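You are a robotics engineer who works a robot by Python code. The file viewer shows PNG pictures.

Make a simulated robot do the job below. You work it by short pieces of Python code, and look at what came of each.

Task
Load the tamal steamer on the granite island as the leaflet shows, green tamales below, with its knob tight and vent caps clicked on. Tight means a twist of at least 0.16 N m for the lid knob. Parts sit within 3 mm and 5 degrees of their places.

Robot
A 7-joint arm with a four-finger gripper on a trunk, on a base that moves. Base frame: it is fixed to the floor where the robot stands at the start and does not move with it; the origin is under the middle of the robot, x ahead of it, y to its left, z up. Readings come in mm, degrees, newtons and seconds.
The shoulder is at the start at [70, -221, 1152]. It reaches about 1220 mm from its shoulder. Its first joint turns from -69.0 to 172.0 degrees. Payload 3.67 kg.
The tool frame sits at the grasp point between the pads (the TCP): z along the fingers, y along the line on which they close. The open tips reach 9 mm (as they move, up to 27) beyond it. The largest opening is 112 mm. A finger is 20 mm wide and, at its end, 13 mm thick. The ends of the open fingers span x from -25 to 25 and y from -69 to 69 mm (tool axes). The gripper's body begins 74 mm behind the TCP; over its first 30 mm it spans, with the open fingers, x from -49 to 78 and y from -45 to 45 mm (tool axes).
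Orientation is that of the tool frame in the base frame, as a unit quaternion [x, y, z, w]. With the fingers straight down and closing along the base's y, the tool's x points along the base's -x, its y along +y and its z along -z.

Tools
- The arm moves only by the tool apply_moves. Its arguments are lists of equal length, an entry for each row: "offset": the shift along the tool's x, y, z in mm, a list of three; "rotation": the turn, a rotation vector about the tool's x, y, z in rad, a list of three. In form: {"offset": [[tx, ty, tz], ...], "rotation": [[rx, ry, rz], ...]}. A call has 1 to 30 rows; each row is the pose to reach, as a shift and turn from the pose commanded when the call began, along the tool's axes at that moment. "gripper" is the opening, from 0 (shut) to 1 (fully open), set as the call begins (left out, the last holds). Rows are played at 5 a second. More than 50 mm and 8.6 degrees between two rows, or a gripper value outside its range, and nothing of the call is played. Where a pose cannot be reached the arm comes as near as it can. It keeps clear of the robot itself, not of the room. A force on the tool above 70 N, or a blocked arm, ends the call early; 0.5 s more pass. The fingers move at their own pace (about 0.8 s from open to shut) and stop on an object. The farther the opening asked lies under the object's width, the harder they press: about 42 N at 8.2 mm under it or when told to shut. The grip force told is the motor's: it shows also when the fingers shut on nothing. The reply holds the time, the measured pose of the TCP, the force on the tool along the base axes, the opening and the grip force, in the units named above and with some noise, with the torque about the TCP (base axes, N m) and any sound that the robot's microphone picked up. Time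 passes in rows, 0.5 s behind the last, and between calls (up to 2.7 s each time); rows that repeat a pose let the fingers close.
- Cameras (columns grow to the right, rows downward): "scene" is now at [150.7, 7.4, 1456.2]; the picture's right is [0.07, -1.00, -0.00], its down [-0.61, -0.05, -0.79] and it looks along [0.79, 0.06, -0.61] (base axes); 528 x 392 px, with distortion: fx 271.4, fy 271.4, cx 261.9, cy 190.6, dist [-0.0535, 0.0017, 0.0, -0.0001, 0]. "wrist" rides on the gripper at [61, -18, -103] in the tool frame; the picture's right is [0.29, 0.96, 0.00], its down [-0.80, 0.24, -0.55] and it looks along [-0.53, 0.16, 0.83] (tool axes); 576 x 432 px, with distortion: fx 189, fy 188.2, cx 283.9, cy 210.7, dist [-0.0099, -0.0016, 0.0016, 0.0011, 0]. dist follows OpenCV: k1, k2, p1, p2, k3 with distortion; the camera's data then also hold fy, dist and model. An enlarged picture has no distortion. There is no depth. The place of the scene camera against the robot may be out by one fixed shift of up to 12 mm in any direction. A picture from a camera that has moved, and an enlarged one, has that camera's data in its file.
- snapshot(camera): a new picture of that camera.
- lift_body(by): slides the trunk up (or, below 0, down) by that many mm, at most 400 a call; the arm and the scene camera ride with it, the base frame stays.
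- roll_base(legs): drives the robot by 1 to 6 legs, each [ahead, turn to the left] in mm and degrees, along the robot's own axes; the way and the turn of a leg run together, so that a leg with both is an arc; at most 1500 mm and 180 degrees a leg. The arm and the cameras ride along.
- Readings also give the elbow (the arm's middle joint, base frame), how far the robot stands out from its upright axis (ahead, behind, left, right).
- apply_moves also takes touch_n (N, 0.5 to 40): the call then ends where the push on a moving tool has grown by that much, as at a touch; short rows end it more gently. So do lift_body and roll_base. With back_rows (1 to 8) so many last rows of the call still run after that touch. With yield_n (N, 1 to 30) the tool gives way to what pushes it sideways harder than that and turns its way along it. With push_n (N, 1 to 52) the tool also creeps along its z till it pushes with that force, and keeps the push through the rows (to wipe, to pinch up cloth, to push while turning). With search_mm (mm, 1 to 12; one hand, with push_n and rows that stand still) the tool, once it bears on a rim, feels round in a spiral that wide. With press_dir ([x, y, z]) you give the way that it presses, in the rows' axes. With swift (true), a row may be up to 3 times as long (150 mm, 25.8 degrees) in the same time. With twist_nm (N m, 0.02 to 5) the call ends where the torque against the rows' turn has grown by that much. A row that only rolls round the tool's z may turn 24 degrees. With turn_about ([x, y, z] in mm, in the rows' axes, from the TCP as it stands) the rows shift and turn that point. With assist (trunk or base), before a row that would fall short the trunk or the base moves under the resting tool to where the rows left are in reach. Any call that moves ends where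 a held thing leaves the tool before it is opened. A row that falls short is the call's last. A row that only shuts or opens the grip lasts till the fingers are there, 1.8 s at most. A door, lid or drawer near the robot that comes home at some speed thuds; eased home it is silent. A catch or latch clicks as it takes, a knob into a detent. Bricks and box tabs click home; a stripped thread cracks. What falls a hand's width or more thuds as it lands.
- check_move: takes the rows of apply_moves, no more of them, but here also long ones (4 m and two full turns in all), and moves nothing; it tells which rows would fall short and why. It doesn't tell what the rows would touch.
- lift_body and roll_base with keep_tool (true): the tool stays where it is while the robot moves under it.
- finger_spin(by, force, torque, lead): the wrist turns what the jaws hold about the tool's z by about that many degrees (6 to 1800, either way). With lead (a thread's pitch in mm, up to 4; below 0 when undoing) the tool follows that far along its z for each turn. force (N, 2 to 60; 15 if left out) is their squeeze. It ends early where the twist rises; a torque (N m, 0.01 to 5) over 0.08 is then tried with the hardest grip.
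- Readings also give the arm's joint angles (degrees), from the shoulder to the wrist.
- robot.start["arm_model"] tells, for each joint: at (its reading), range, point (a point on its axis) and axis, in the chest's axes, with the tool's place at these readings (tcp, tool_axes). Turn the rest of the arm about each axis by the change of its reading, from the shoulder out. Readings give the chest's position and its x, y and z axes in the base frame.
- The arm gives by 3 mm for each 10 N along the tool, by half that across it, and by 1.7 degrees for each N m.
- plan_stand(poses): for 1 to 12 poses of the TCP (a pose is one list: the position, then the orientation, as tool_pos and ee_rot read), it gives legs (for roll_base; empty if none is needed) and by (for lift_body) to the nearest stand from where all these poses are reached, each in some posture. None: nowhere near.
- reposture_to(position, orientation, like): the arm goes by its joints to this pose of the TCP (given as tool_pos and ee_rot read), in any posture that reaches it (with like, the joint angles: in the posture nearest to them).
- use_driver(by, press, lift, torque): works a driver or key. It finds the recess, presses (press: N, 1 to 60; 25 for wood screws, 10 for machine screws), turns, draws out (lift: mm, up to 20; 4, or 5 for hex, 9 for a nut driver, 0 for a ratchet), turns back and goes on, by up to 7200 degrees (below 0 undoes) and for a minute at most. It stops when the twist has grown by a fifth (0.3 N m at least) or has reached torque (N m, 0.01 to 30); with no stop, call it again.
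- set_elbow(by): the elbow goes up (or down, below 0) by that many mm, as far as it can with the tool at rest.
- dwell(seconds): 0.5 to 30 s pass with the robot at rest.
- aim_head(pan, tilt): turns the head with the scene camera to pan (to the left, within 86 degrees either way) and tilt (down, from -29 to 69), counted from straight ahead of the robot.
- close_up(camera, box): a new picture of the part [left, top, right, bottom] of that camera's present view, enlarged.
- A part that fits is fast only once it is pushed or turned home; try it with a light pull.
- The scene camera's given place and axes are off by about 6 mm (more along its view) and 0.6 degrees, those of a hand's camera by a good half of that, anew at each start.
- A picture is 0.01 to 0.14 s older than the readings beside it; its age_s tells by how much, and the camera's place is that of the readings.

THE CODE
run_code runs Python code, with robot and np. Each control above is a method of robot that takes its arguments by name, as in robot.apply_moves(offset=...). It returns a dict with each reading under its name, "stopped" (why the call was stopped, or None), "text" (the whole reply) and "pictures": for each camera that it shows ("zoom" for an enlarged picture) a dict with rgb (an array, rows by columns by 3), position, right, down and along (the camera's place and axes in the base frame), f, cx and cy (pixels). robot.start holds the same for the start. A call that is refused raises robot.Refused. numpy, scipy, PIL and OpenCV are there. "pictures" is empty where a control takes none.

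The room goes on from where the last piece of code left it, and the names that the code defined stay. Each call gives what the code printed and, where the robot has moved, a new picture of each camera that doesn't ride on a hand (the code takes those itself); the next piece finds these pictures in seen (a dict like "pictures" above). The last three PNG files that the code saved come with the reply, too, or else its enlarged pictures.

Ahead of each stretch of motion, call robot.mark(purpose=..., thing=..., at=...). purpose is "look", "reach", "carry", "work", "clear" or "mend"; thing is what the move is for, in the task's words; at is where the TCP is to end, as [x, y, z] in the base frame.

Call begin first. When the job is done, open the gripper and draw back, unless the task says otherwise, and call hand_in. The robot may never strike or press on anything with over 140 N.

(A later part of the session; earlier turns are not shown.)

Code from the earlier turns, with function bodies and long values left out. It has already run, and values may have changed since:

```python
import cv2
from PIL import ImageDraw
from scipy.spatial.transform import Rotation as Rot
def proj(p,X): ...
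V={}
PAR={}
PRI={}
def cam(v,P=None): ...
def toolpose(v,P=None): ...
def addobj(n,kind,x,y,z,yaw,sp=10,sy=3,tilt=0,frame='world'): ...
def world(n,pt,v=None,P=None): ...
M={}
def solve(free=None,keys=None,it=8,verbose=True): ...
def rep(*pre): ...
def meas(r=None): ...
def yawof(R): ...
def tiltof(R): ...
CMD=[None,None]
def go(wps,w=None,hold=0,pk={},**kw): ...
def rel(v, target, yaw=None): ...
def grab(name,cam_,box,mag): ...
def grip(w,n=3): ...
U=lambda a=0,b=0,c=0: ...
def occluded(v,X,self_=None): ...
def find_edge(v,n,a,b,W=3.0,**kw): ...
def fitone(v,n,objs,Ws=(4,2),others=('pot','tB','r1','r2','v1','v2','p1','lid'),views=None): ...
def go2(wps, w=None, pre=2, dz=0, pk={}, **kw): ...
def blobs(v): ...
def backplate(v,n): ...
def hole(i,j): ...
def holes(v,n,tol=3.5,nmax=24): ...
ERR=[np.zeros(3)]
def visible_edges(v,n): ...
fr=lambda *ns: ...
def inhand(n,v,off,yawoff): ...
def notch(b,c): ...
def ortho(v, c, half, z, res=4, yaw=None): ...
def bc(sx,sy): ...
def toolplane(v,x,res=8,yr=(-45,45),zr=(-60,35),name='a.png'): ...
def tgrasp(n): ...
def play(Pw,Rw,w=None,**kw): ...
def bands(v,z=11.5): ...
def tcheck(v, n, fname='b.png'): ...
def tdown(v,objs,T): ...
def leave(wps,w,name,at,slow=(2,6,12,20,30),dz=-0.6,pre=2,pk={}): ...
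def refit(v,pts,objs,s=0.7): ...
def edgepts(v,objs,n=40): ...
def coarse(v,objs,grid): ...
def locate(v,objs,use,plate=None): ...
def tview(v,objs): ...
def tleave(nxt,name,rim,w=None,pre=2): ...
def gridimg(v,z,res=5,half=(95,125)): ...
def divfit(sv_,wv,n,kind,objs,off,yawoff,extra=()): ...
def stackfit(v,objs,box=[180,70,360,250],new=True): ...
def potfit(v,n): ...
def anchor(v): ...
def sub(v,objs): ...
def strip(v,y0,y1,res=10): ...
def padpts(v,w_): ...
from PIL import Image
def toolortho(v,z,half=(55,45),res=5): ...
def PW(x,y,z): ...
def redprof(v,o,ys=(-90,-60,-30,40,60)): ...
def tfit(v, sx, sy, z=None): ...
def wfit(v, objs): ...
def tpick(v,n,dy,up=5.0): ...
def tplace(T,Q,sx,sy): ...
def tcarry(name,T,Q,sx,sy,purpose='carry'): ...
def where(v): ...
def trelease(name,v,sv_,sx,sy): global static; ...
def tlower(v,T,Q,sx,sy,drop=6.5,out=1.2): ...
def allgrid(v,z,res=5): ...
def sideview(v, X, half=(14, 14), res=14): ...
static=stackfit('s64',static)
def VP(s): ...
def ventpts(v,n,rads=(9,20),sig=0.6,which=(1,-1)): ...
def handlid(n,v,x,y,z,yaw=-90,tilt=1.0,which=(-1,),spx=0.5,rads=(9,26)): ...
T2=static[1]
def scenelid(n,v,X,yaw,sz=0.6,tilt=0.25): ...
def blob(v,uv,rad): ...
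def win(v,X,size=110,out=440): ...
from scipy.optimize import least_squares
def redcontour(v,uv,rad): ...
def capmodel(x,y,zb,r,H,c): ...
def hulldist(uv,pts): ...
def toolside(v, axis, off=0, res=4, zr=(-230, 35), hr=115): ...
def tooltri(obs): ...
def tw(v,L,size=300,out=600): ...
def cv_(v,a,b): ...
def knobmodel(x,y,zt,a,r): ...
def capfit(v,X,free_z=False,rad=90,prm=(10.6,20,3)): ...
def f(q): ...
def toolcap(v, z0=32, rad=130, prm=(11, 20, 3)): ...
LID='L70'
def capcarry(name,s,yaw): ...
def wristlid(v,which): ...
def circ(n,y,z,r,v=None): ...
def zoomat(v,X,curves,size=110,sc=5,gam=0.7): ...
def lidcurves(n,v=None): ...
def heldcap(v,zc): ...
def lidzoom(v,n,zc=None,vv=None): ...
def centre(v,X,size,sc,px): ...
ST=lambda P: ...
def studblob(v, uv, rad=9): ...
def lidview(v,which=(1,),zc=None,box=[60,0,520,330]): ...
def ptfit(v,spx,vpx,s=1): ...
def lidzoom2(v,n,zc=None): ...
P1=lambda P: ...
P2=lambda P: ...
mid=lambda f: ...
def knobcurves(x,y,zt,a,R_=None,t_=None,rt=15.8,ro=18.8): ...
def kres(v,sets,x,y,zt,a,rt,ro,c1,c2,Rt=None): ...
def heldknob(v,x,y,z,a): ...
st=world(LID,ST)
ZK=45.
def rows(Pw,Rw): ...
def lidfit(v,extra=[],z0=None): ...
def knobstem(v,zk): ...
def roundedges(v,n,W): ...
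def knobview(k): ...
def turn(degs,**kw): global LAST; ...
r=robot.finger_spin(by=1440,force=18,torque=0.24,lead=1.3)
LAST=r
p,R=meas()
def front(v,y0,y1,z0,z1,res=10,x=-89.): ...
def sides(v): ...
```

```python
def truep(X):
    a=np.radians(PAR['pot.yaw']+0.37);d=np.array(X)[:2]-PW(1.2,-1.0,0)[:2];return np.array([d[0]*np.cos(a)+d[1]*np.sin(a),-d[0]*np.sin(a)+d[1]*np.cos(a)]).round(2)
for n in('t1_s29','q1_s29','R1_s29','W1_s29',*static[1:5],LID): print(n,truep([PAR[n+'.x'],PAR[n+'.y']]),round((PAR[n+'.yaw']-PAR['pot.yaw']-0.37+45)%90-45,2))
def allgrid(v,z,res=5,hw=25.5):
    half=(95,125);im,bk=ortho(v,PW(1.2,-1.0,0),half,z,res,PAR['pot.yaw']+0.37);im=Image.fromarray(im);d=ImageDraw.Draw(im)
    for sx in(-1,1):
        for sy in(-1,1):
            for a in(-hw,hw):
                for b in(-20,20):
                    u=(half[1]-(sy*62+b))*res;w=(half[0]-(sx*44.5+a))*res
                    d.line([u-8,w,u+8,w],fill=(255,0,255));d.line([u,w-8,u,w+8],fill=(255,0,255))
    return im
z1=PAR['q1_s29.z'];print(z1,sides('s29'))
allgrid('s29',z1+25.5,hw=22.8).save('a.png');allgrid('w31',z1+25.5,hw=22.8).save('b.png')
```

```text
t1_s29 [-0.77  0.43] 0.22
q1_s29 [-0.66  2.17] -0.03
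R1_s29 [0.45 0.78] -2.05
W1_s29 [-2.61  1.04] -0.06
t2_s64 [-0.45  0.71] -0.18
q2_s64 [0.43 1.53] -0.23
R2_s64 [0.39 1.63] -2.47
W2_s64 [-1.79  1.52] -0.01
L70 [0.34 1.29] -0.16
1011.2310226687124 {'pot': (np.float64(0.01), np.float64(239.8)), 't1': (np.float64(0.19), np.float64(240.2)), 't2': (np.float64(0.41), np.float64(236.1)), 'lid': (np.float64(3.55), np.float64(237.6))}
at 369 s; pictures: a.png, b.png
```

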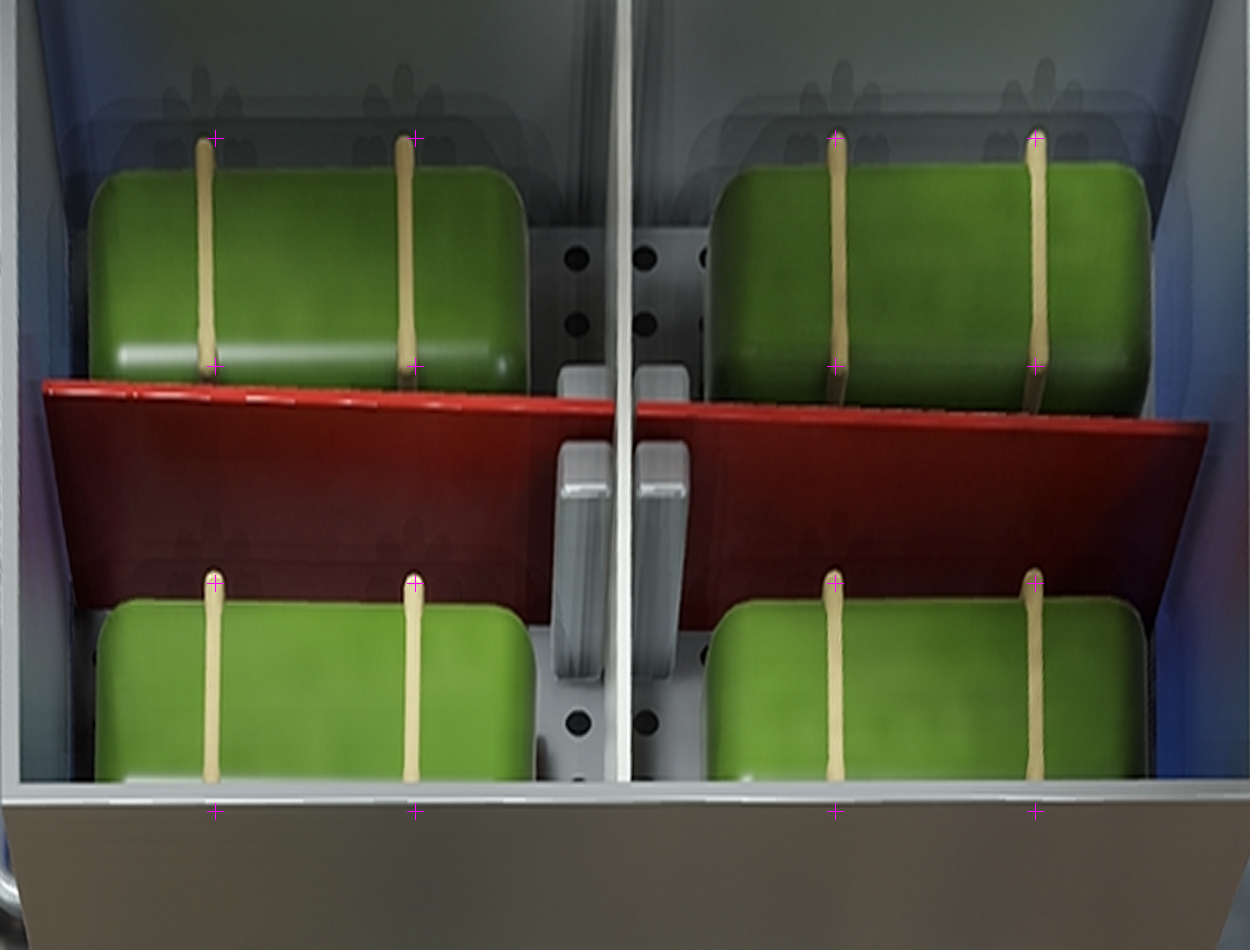

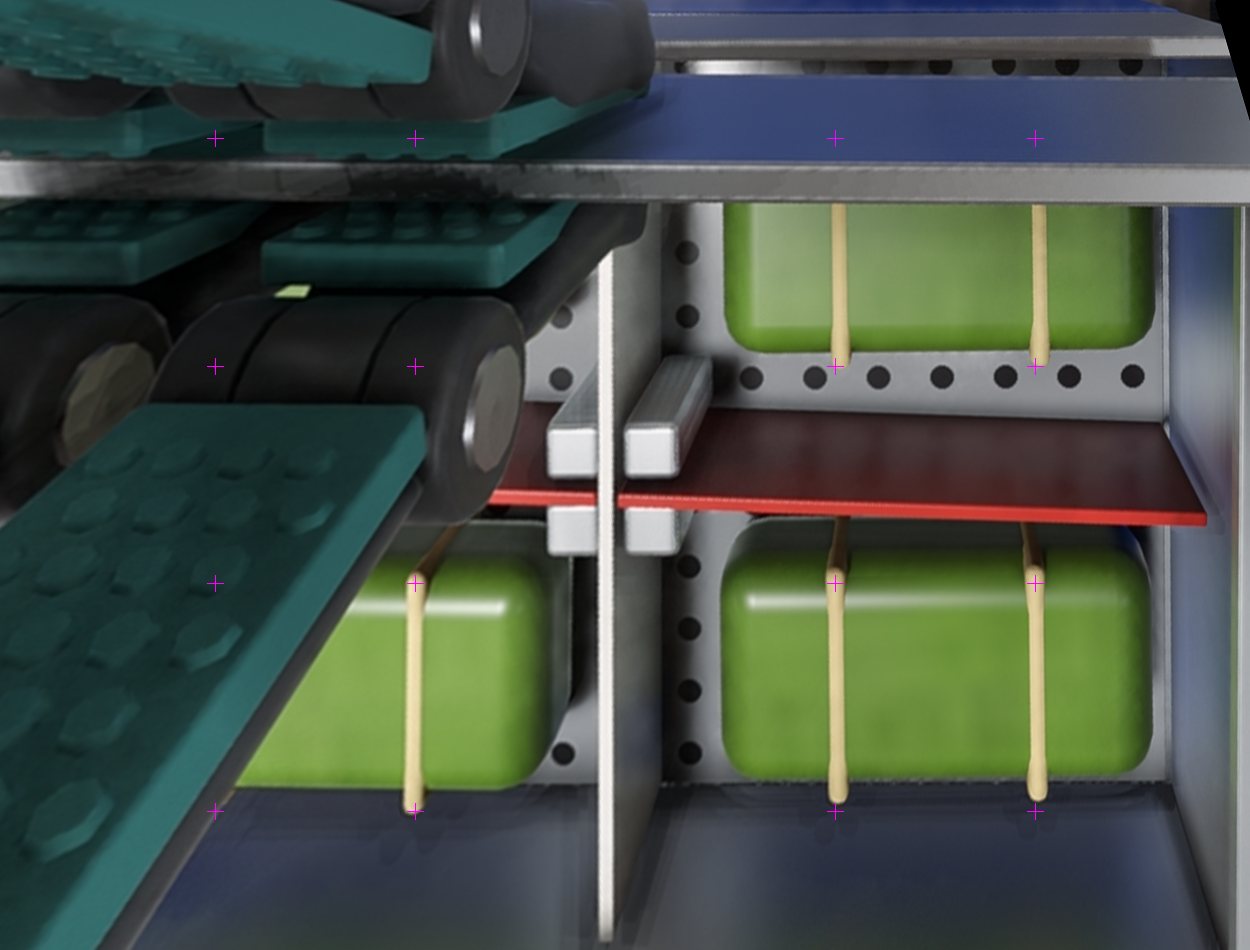

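```python
r=robot.finger_spin(by=900,force=18,torque=0.24,lead=1.1);LAST=r;print(r['text'])
p,R=meas();CMD[0]=(p+np.array(r['tool_pos']))/2;CMD[1]=R;ERR[0]=np.zeros(3);print('yaw',round(yawof(R),1),'tilt',tiltof(R))
knobview(87);Image.fromarray(V['s87']['rgb']).save('b.png');print(sides('s87'))
```

```text
time_s: 404.1
tool_pos: [737.5, 51.2, 1167.2]
ee_rot: [-0.519, 0.855, -0.012, -0.005]
force: [0.2, -0.6, -0.4]
mean force: [-0.18, 0.04, -0.23]
torque: [0.01, -0.05, 0.04]
width: 53.0
grasp_force: 0.1
joint angles: [151.0, 31.2, 38.4, 112.6, -46.0, -69.0, 3.1]
elbow: [526.7, -344.3, 1545.9]
trunk travel left (down, up): [-609.0, 231.0]
robot x, y, heading: [80.4, 11.9, 17.0]
stands out: [703.0, 280.0, 300.0, 566.0]
chest position: [83.4, 12.2, 1160.0]
chest axes: [[0.9557, 0.2943, -0.0001], [-0.2943, 0.9557, 0.0004], [0.0003, -0.0003, 1.0]]
head pan, tilt: [-12.9, 43.1]
fingers rolled: 408.0
strokes: 5
stopped: the twist at the wrist rose to the torque asked for
yaw 62.5 tilt [-1.51 -0.15]
  edge (0, -1) 74 -0.24 0.49
  edge (0, 1) 68 -0.09 1.49
  edge (1, -1) 28 0.09 0.11
  edge (1, 1) 48 0.7 1.42
[-0.66 -1.76  0.86  0.73]
stud top in tool frame [-1.72  1.07 32.45] left vent [-60.99  38.96  32.35] right vent [ 57.47 -36.79  36.  ]
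s87 anchors 20 rms px 0.86
{'pot': (np.float64(0.17), np.float64(239.8)), 't1': (np.float64(1.2), np.float64(240.4)), 't2': (np.float64(1.66), np.float64(239.5)), 'lid': (np.float64(3.34), np.float64(242.9))}
at 404 s; pictures: scene, a.png, b.png
```

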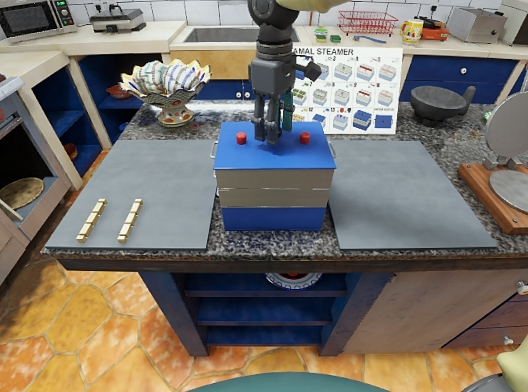

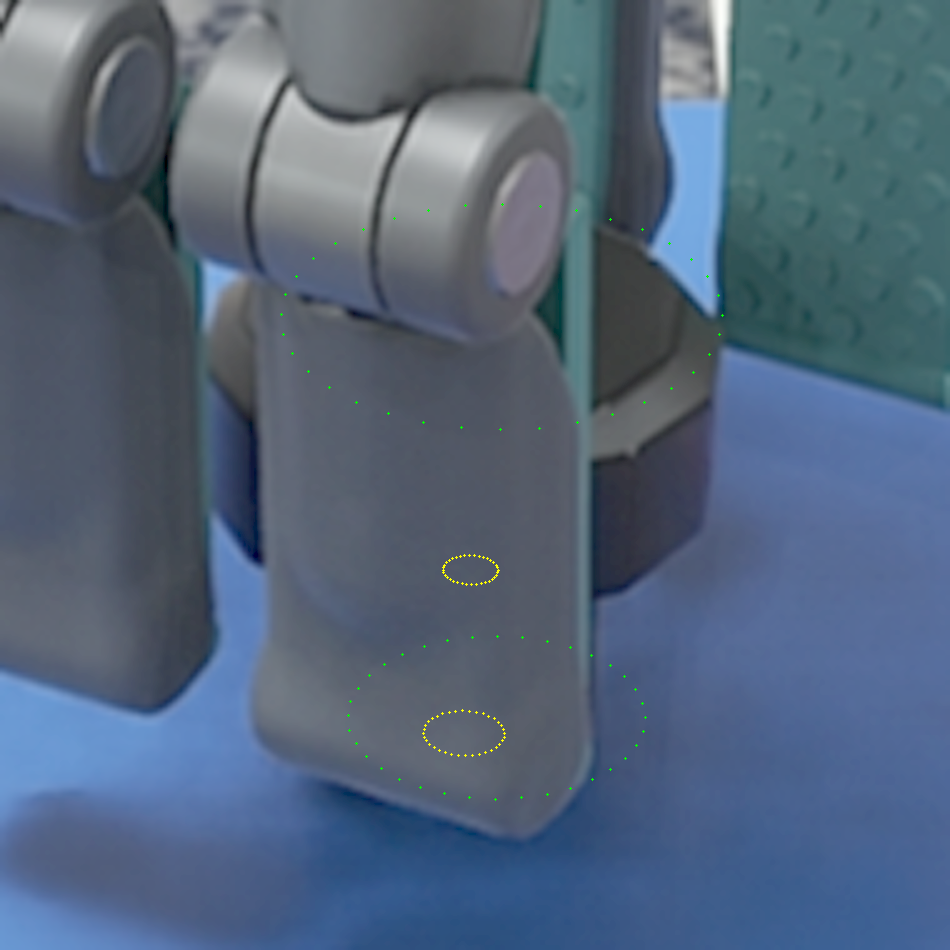

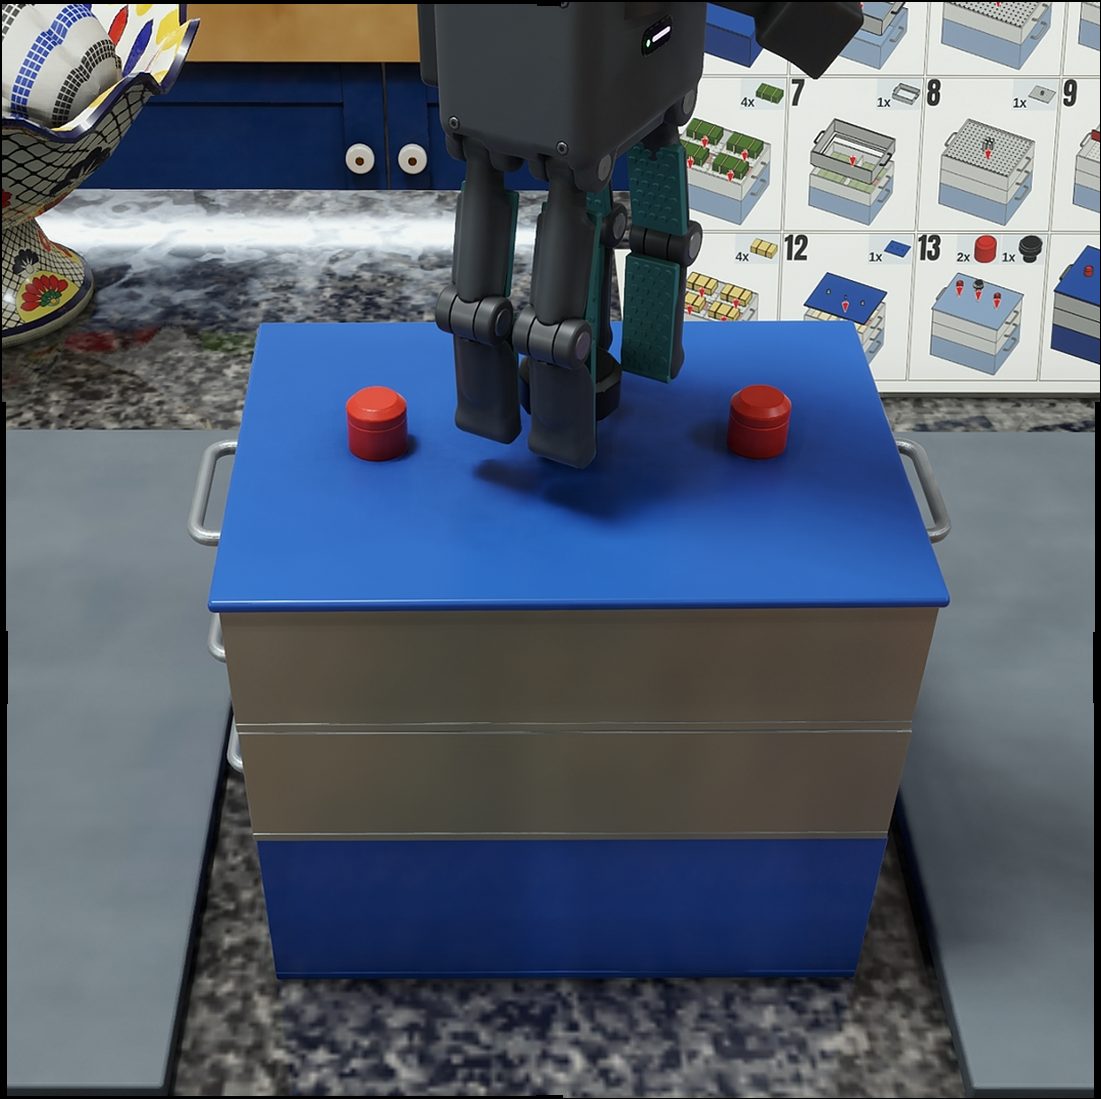

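```python
scenelid_=scenelid
def scenelid2(n,v,X,yaw):
    addobj(n,'lid',*X,yaw,sp=2,sy=1,tilt=0.3);PRI[n+'.z']=(X[2],0.3);V[v]['objs']=['pot',T2,n]
    g=np.arange(-2,2.1,0.5);coarse(v,[n],{n+'.x':g,n+'.y':g,n+'.yaw':np.arange(-1.2,1.3,0.2)})
    for W in(4,2.5):
        for a,b in[((1,-1,'t'),(1,1,'t')),((-1,-1,'t'),(1,-1,'t')),((-1,1,'t'),(1,1,'t'))]: find_edge(v,n,a,b,W,tr=(0.03,0.97),minlen=40)
        solve(free=fr(n),keys=[k for k in M if k[0]==v and k[1]==n],verbose=False)
    rep(n);print('in pot frame',truep(world(n,(0,0,0))),round(PAR[n+'.yaw']-PAR['pot.yaw']-0.37,2))
def capspot(v,n):
    # both caps from their outlines, at a fixed height
    o=[]
    for s in(1,-1):
        X=world(n,lambda P:(0,s*70.3,1.3));C=redcontour(v,proj(cam(v),(X+[0,0,10])[None])[0],52)
        q=least_squares(lambda q:hulldist(proj(cam(v),capmodel(q[0],q[1],1120.6,10.9,20,3)),C),X[:2],loss='soft_l1');o.append(q.x)
    c=(o[0]+o[1])/2;d=o[0]-o[1];yw=np.degrees(np.arctan2(-d[0],d[1]))
    print(v,'lid by caps: in pot frame',truep(c),'yaw',round(yw-PAR['pot.yaw']-0.37,2),'span',round(np.linalg.norm(d),2));return c,yw
for v in('s79','s84','s85','s86','s87'): c87,y87=capspot(v,LID)
grab('w88','wrist',[200,100,380,280],5)
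cs,X=heldknob('w88',0,0,11.5,0);Image.fromarray(zoomat('w88',X,cs,360,3,0.45)).save('b.png')
Image.fromarray(np.vstack([front(v,-128,128,995,1125,4,-90)[0] for v in('s84','s87')])).save('a.png')
```

```text
s79 lid by caps: in pot frame [0.93 1.51] yaw -0.26 span 140.28
s84 lid by caps: in pot frame [1.22 1.51] yaw -0.42 span 140.38
s85 lid by caps: in pot frame [-0.24  1.62] yaw -0.55 span 140.44
s86 lid by caps: in pot frame [0.21 2.8 ] yaw -0.18 span 140.36
s87 lid by caps: in pot frame [0.91 2.55] yaw 0.33 span 140.4
at 404 s; pictures: b.png, a.png
```

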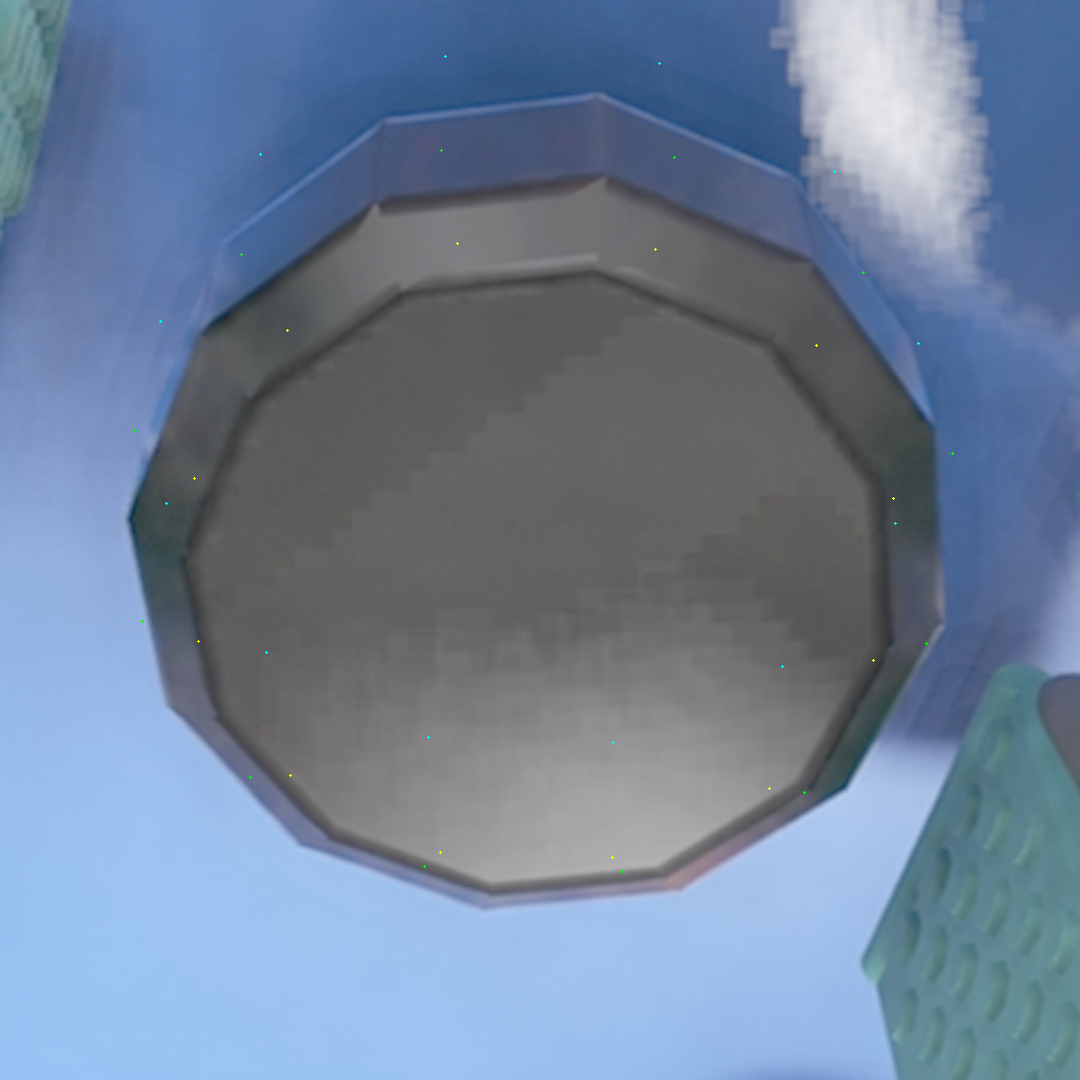

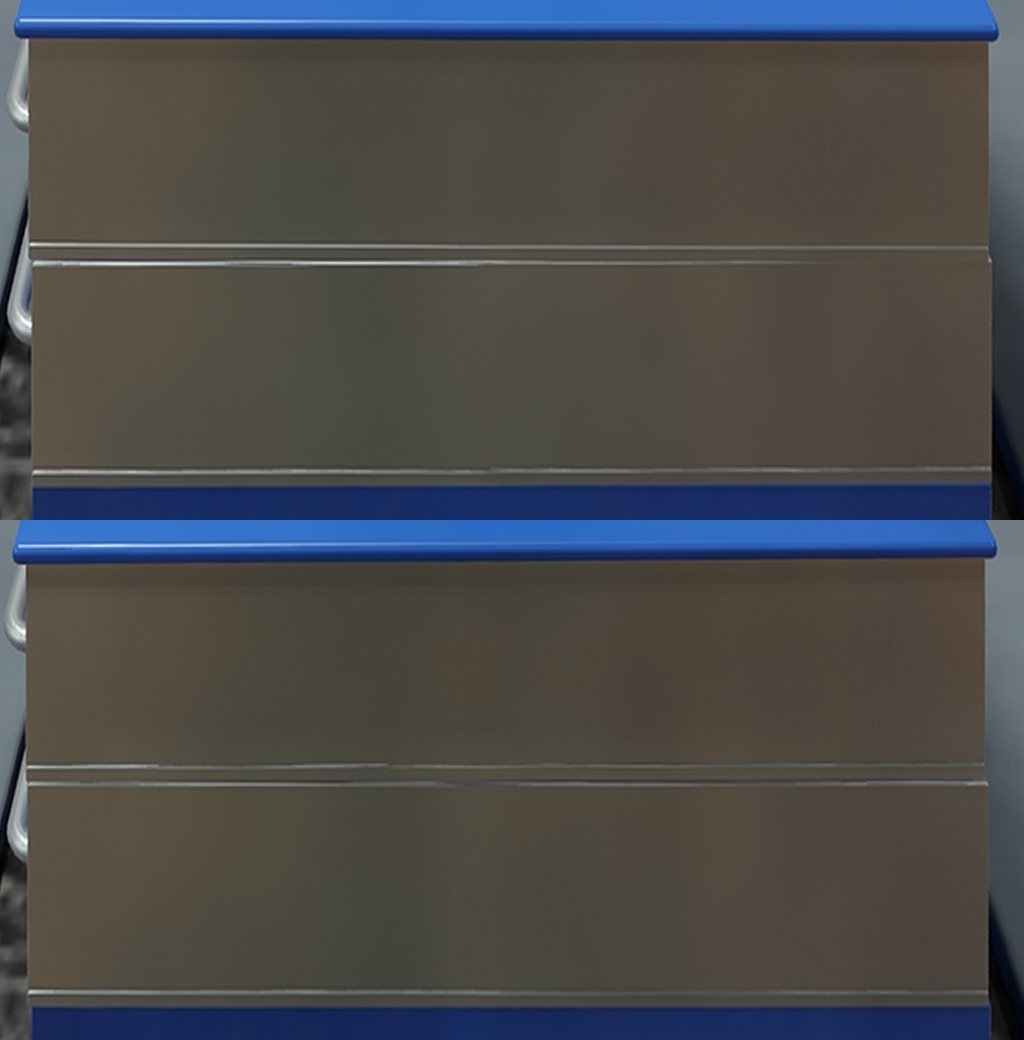

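```python
def knobpose(v,X,tp,md,lw=None,a0=8):
    R_,t_=toolpose(v);sets=[None if q is None else centre(v,X,360,3,q) for q in(tp,md,lw)]
    ay=yawof(Rot.from_matrix(R_));c0=t_+R_@np.array([0,0,11.5])
    s=least_squares(lambda q:kres(v,sets,q[0],q[1],q[2],q[3],15.92,19,3.11,14.16),[*c0,ay+a0],loss='soft_l1')
    print('knob',s.x.round(2),'rms',np.std(s.fun).round(2),'in tool',(R_.T@(s.x[:3]-t_)).round(2),'turn vs hand',round((s.x[3]-ay+15)%30-15,2));return s.x
kp=knobpose('w88',X,[(400,291),(597,270),(771,345),(878,484),(888,645),(808,783),(666,871),(487,886),(332,832),(215,715),(186,560),(250,398)],[(378,207),(604,178),(809,262),(935,430),(943,627),(846,788),(680,888),(486,908),(302,845),(168,705),(130,517),(203,330)],[(384,121),(599,94),(797,178),(223,246)])
cs,X1=heldknob('w81',0,0,11.5,0)
kp0=knobpose('w81',X1,[(461,254),(657,258),(815,352),(892,503),(882,661),(778,791),(618,858),(442,857),(295,780),(203,645),(198,484),(293,337)],[(444,157),(676,162),(864,274),(953,457),(930,648),(806,797),(624,877),(428,872),(254,780),(144,622),(245,258)],[(446,67),(662,72),(835,180),(262,165)],a0=0)
print(toolpose('w88')[1],CMD[0],tiltof(CMD[1]),yawof(CMD[1]))
```

```text
knob [ 739.28   50.02 1155.87   71.49] rms 0.89 in tool [-1.53  0.46 11.52] turn vs hand 8.96
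knob [ 683.64  228.37  964.95 -100.34] rms 0.7 in tool [-0.15  0.17 11.44] turn vs hand 0.11
[ 738.95   48.75 1167.43] [ 738.23   49.97 1167.32] [-1.51 -0.15] 62.52546659360351
at 404 s; pictures: none, as the robot has not moved
```

```python
robot.mark(purpose='reach',thing='lid knob',at=[739.3,50.,1167.4])
p,R=rel('w88',np.r_[kp[:2],kp[2]+11.3],71.0);print(p-CMD[0])
r=go([(p,R)],w=45,pk=dict(vmax=3,wmax=4,acc=0.6))
grab('w89','wrist',[200,100,380,280],5)
cs,X=heldknob('w89',0,0,11.3,0);Image.fromarray(zoomat('w89',X,cs,360,3,0.45)).save('b.png')
```

```text
[ 0.33  1.27 -0.26]
rows 3
t=405.1 stop=None pos=[737.7, 51.7, 1166.3] F=[0.7, 0.3, 0.1] T=[-0.02, 0.02, -0.05] w=44.9 g=0.0 q=[150.0, 33.0, 40.0, 112.9, -47.1, -69.0, -4.5]
   > joints allow a turn about the tool's z of: [230.0, -180.0]
   tcp [ 738.07   52.02 1166.5 ] yaw 71.01 tilt [-0.01 -0.17] err [-0.48  0.78 -0.56] yawerr 0.01
at 405 s; pictures: scene, b.png
```

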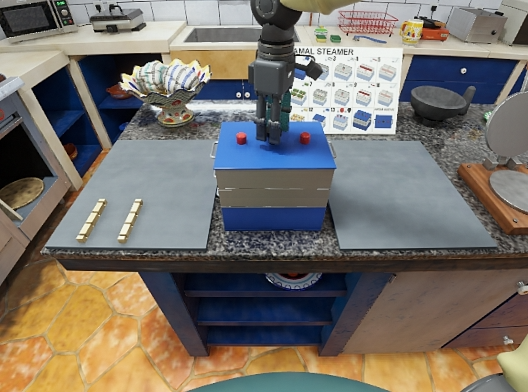

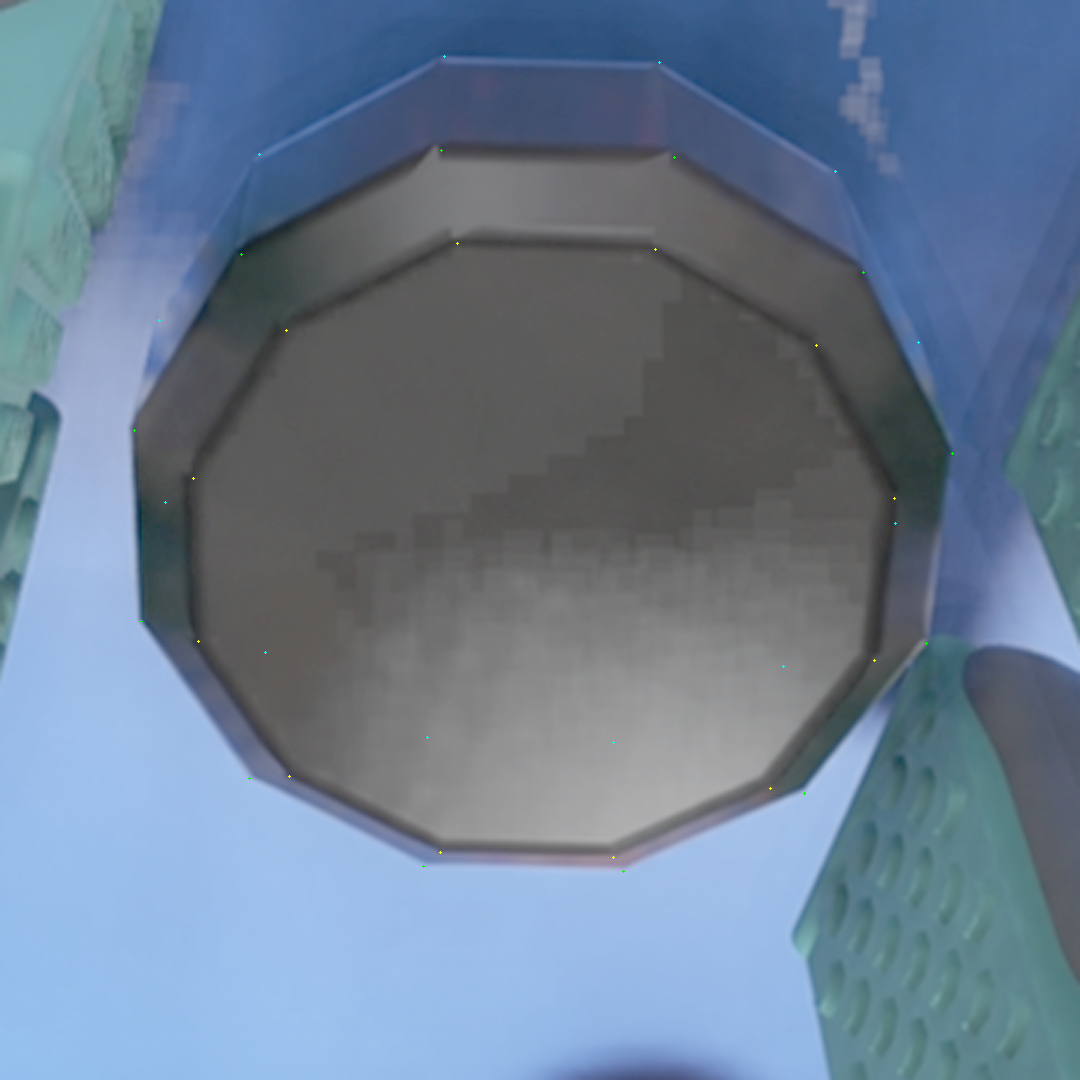

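```python
r=grip(29,2)
robot.mark(purpose='mend',thing='tiers and lid',at=(CMD[0]+np.array(U(-0.6,-4.4,0))).tolist())
p0=CMD[0].copy();R0=CMD[1];sh=np.array(U(-0.6,-4.4,0))
Pw=np.array([p0+sh*f for f in(0.2,0.45,0.7,0.9,1,1)]);r=play(Pw,Rot.concatenate([R0]*len(Pw)),touch_n=14);print(r['text'].split('joint angles')[0])
grab('s90','scene',[180,70,360,250],6);anchor('s90');print(sides('s90'));capspot('s90',LID)
Image.fromarray(np.vstack([front(v,-128,128,995,1125,4,-90)[0] for v in('s87','s90')])).save('a.png')
```

```text
t=405.9 stop=None pos=[737.7, 51.7, 1166.3] F=[1.0, 0.2, 0.1] T=[-0.04, 0.12, 0.01] w=36.7 g=33.4 q=[150.0, 32.9, 40.0, 112.9, -47.0, -69.0, -4.4]
   > mean force: [0.29, -0.37, 0.3]
   > joints allow a turn about the tool's z of: [230.0, -180.0]
   tcp [ 738.1    52.04 1166.49] yaw 70.84 tilt [ 0.07 -0.1 ] err [-0.45  0.79 -0.57] yawerr -0.16
t=407.3 stop=None pos=[738.6, 48.3, 1165.5] F=[0.2, 4.3, 0.8] T=[0.06, -0.02, -0.07] w=36.7 g=32.9 q=[149.8, 33.8, 40.5, 113.2, -47.6, -69.4, -4.0]
   > joints allow a turn about the tool's z of: [230.0, -180.0]
   tcp [ 738.26   48.68 1166.16] yaw 70.91 tilt [ 0.27 -0.15] err [-0.03  1.86 -0.9 ] yawerr -0.09
time_s: 407.3
tool_pos: [738.6, 48.3, 1165.5]
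ee_rot: [-0.58, 0.815, 0.001, 0.001]
force: [0.2, 4.3, 0.8]
torque: [0.06, -0.02, -0.07]
width: 36.7
grasp_force: 32.9

s90 anchors 20 rms px 0.92
{'pot': (np.float64(0.19), np.float64(239.7)), 't1': (np.float64(1.19), np.float64(240.4)), 't2': (np.float64(0.19), np.float64(239.7)), 'lid': (np.float64(-0.89), np.float64(246.6))}
s90 lid by caps: in pot frame [-0.2  -0.32] yaw 0.14 span 140.42
at 407 s; pictures: scene, a.png
```

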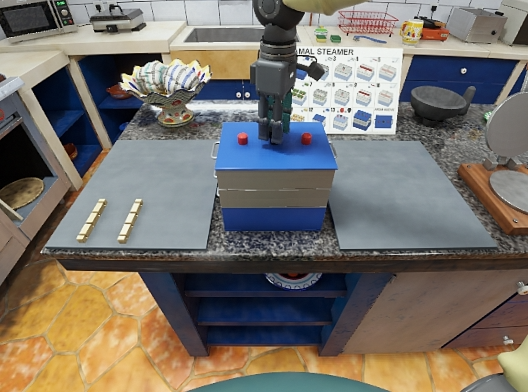

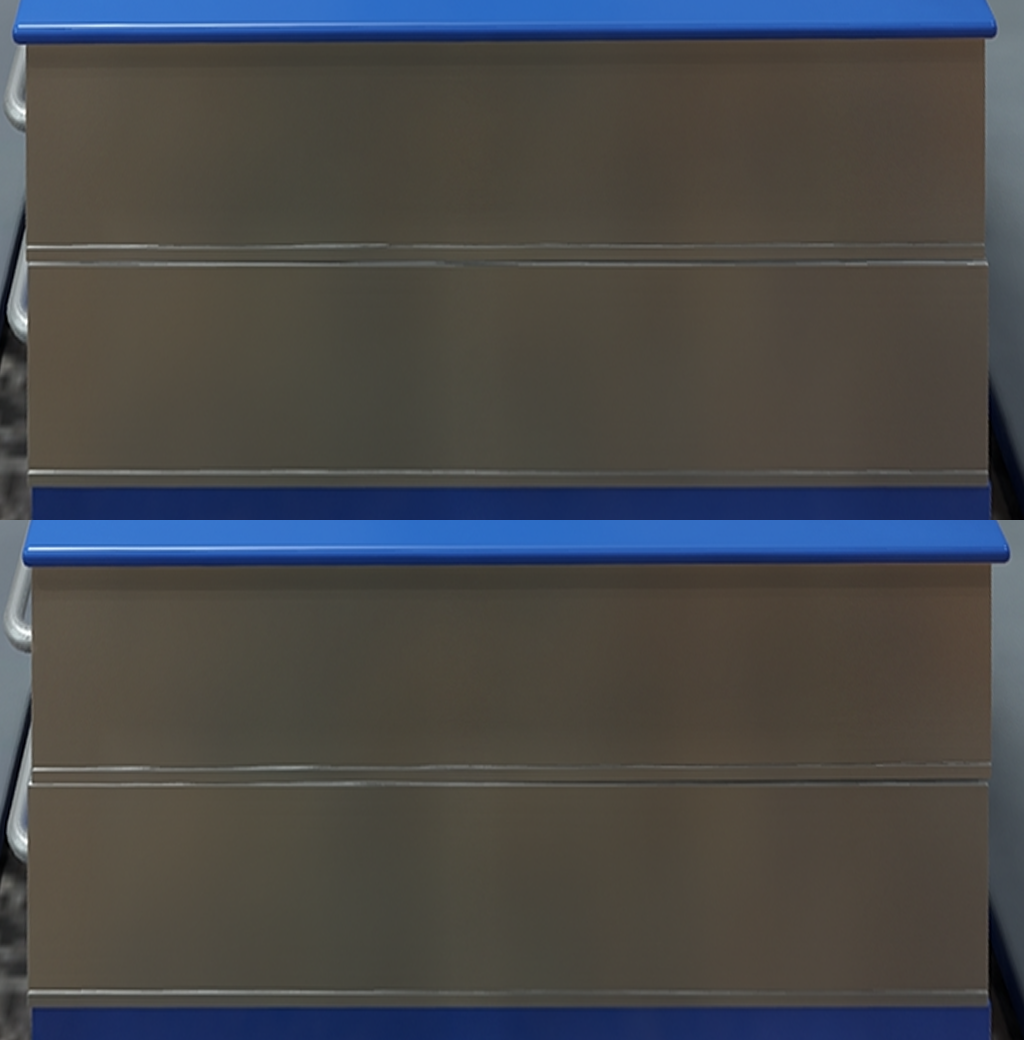

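```python
p0=CMD[0].copy();R0=CMD[1];sh=np.array(U(0.1,-1.8,0));fs=(0.3,0.6,0.85,1,1,1)
r=play(np.array([p0+sh*f for f in fs]),Rot.concatenate([Rot.from_euler('z',-0.3*f,degrees=True)*R0 for f in fs]),touch_n=10);print(r['text'].split('joint angles')[0])
grab('s91','scene',[180,70,360,250],6);anchor('s91');print(sides('s91'));capspot('s91',LID)
Image.fromarray(np.vstack([front(v,-128,128,995,1125,4,-90)[0] for v in('s90','s91')])).save('a.png')
```

```text
t=408.7 stop=None pos=[738.7, 46.4, 1166.5] F=[-0.1, 5.5, 0.5] T=[0.07, -0.03, -0.12] w=36.7 g=32.6 q=[149.9, 34.0, 40.3, 113.2, -47.6, -69.4, -4.2]
   > mean force: [0.19, 5.61, -0.31]
   > joints allow a turn about the tool's z of: [230.0, -180.0]
   tcp [ 738.92   46.5  1165.72] yaw 70.75 tilt [ 0.3  -0.12] err [ 0.4   1.47 -1.33] yawerr 0.05
time_s: 408.7
tool_pos: [738.7, 46.4, 1166.5]
ee_rot: [-0.579, 0.816, 0.003, 0.003]
force: [-0.1, 5.5, 0.5]
mean force: [0.19, 5.61, -0.31]
torque: [0.07, -0.03, -0.12]
width: 36.7
grasp_force: 32.6

s91 anchors 20 rms px 0.91
{'pot': (np.float64(0.16), np.float64(239.8)), 't1': (np.float64(-0.49), np.float64(240.3)), 't2': (np.float64(-1.52), np.float64(239.6)), 'lid': (np.float64(-2.77), np.float64(246.2))}
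s91 lid by caps: in pot frame [ 0.52 -2.3 ] yaw -0.16 span 140.51
at 409 s; pictures: scene, a.png
```

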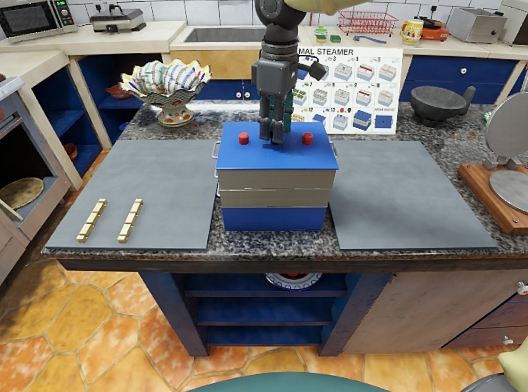

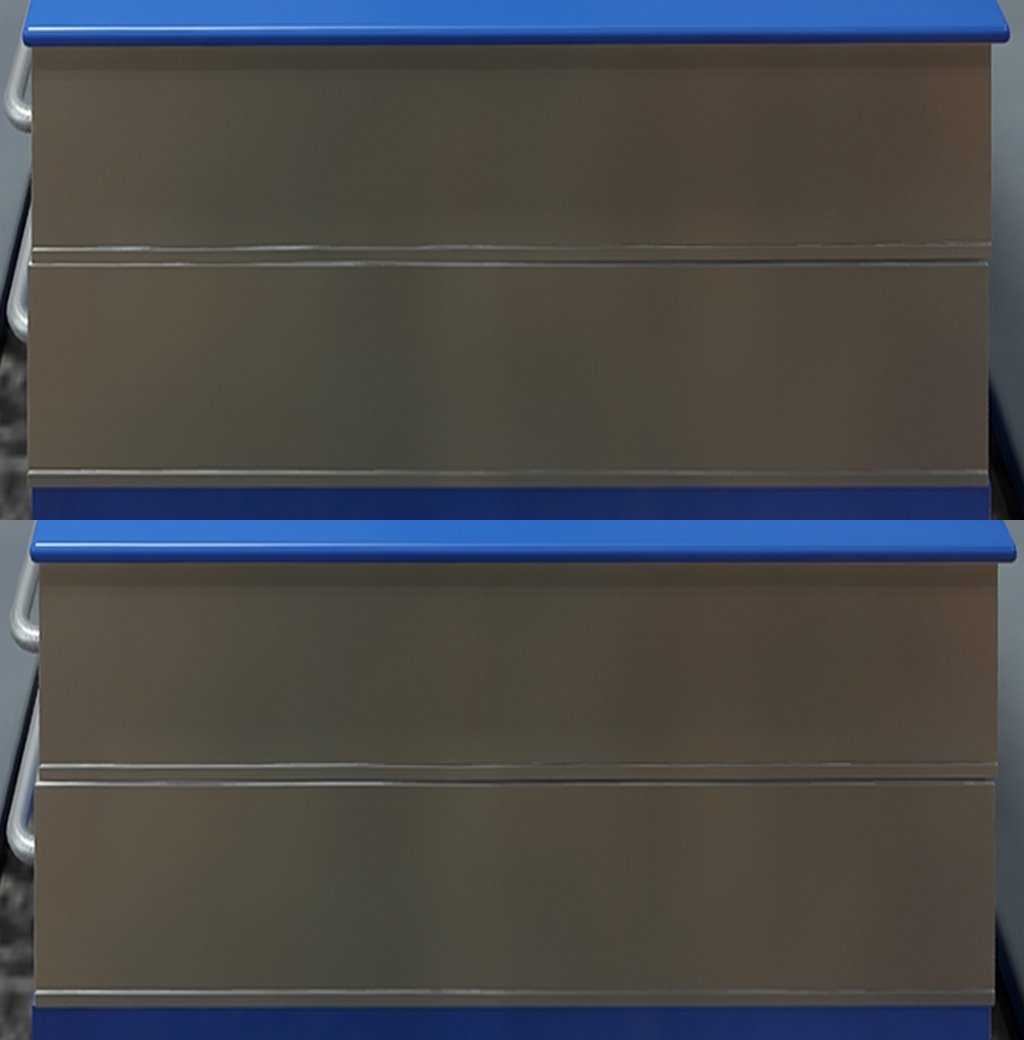

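```python
p0=CMD[0].copy();R0=CMD[1];sh=np.array(U(-0.2,4.7,0));fs=(0.2,0.45,0.7,0.9,1,1,1)
r=play(np.array([p0+sh*f for f in fs]),Rot.concatenate([Rot.from_euler('z',-0.2*f,degrees=True)*R0 for f in fs]));print(r['text'].split('joint angles')[0])
grab('s92','scene',[180,70,360,250],6);anchor('s92');print(sides('s92'));capspot('s92',LID)
Image.fromarray(np.vstack([front(v,-128,128,995,1125,4,-90)[0] for v in('s91','s92')])).save('a.png')
```

```text
t=410.2 stop=None pos=[737.9, 48.1, 1167.1] F=[-1.7, -2.0, -0.3] T=[-0.04, -0.05, -0.02] w=36.7 g=32.9 q=[149.8, 33.5, 40.4, 113.1, -47.4, -69.4, -4.0]
   > mean force: [-0.84, -3.15, -0.3]
   > joints allow a turn about the tool's z of: [230.0, -180.0]
   tcp [ 737.91   48.48 1166.59] yaw 70.82 tilt [0.17 0.02] err [-0.06 -1.22 -0.46] yawerr 0.32
time_s: 410.2
tool_pos: [737.9, 48.1, 1167.1]
ee_rot: [-0.579, 0.816, 0.0, 0.001]
force: [-1.7, -2.0, -0.3]
mean force: [-0.84, -3.15, -0.3]
torque: [-0.04, -0.05, -0.02]
width: 36.7
grasp_force: 32.9

s92 anchors 20 rms px 0.92
{'pot': (np.float64(0.16), np.float64(239.8)), 't1': (np.float64(-0.49), np.float64(240.3)), 't2': (np.float64(-1.5), np.float64(239.6)), 'lid': (np.float64(-0.69), np.float64(246.7))}
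s92 lid by caps: in pot frame [-0.29 -0.24] yaw 0.03 span 140.34
at 410 s; pictures: scene, a.png
```

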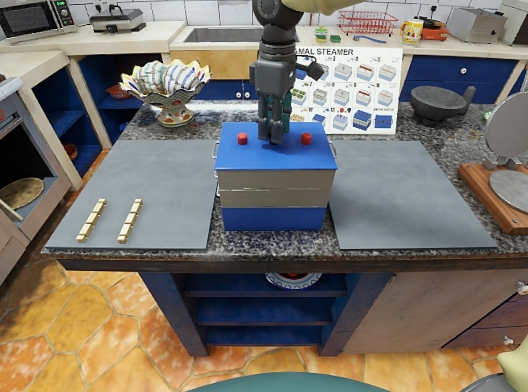

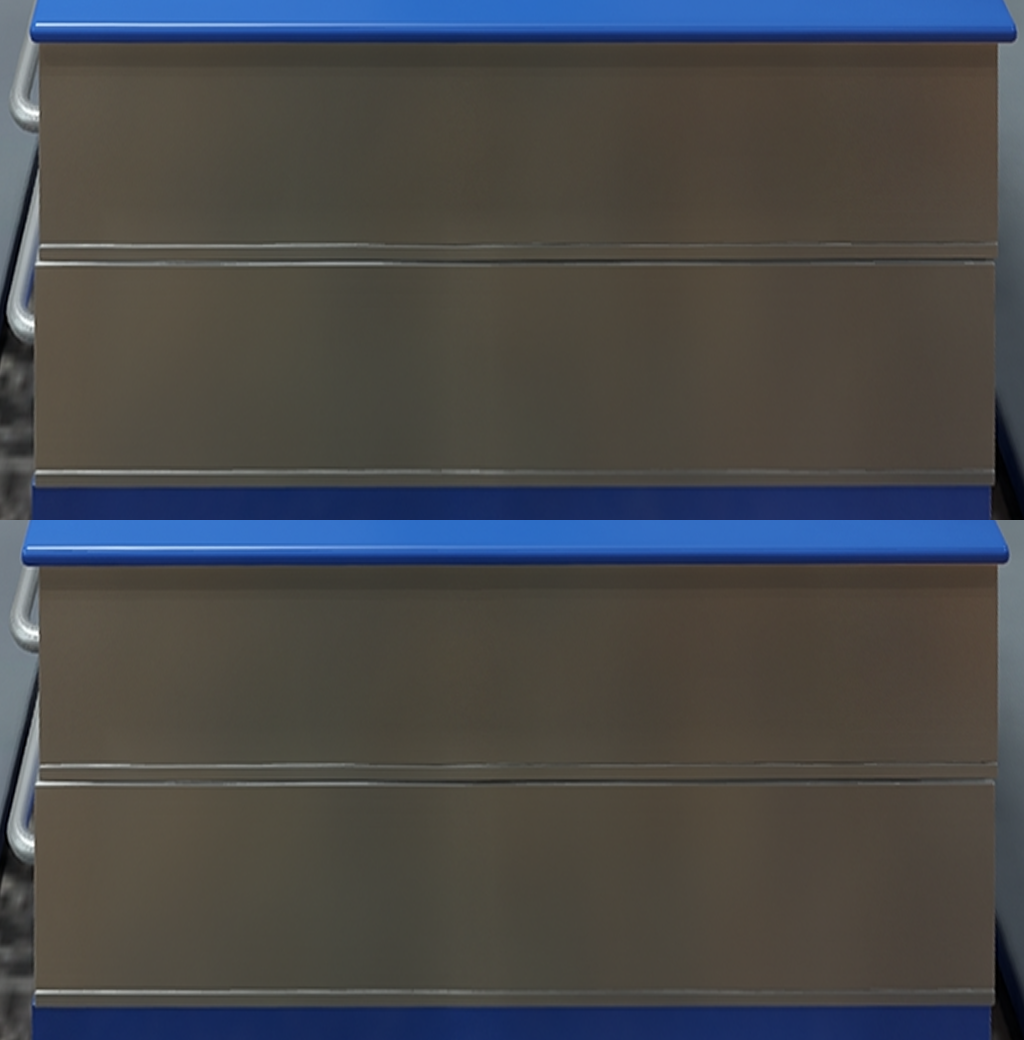

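```python
p0=CMD[0].copy();R0=CMD[1];sh=np.array(U(0.2,1.7,0));fs=(0.35,0.7,1,1,1)
r=play(np.array([p0+sh*f for f in fs]),Rot.concatenate([Rot.from_euler('z',-0.2*f,degrees=True)*R0 for f in fs]));print(r['text'].split('joint angles')[0])
grab('s93','scene',[180,70,360,250],6);anchor('s93');print(sides('s93'));capspot('s93',LID)
Image.fromarray(np.vstack([front(v,-128,128,995,1125,4,-90)[0] for v in('s84','s93')])).save('a.png')
```

```text
t=411.3 stop=None pos=[737.6, 50.6, 1165.7] F=[-0.8, -3.2, -0.5] T=[0.0, -0.02, 0.11] w=36.7 g=32.6 q=[149.8, 33.3, 40.4, 113.0, -47.3, -69.3, -3.7]
   > mean force: [-0.33, -2.98, 0.02]
   > joints allow a turn about the tool's z of: [230.0, -180.0]
   tcp [ 738.04   50.26 1166.66] yaw 70.45 tilt [ 0.1  -0.02] err [0.06 0.07 0.06] yawerr -0.04
time_s: 411.3
tool_pos: [737.6, 50.6, 1165.7]
ee_rot: [-0.576, 0.817, 0.001, 0.0]
force: [-0.8, -3.2, -0.5]
mean force: [-0.33, -2.98, 0.02]
torque: [0.0, -0.02, 0.11]
width: 36.7
grasp_force: 32.6

s93 anchors 20 rms px 0.92
{'pot': (np.float64(0.2), np.float64(239.7)), 't1': (np.float64(-0.47), np.float64(240.3)), 't2': (np.float64(0.34), np.float64(239.6)), 'lid': (np.float64(1.2), np.float64(246.7))}
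s93 lid by caps: in pot frame [-0.28  1.46] yaw -0.21 span 140.38
at 411 s; pictures: scene, a.png
```

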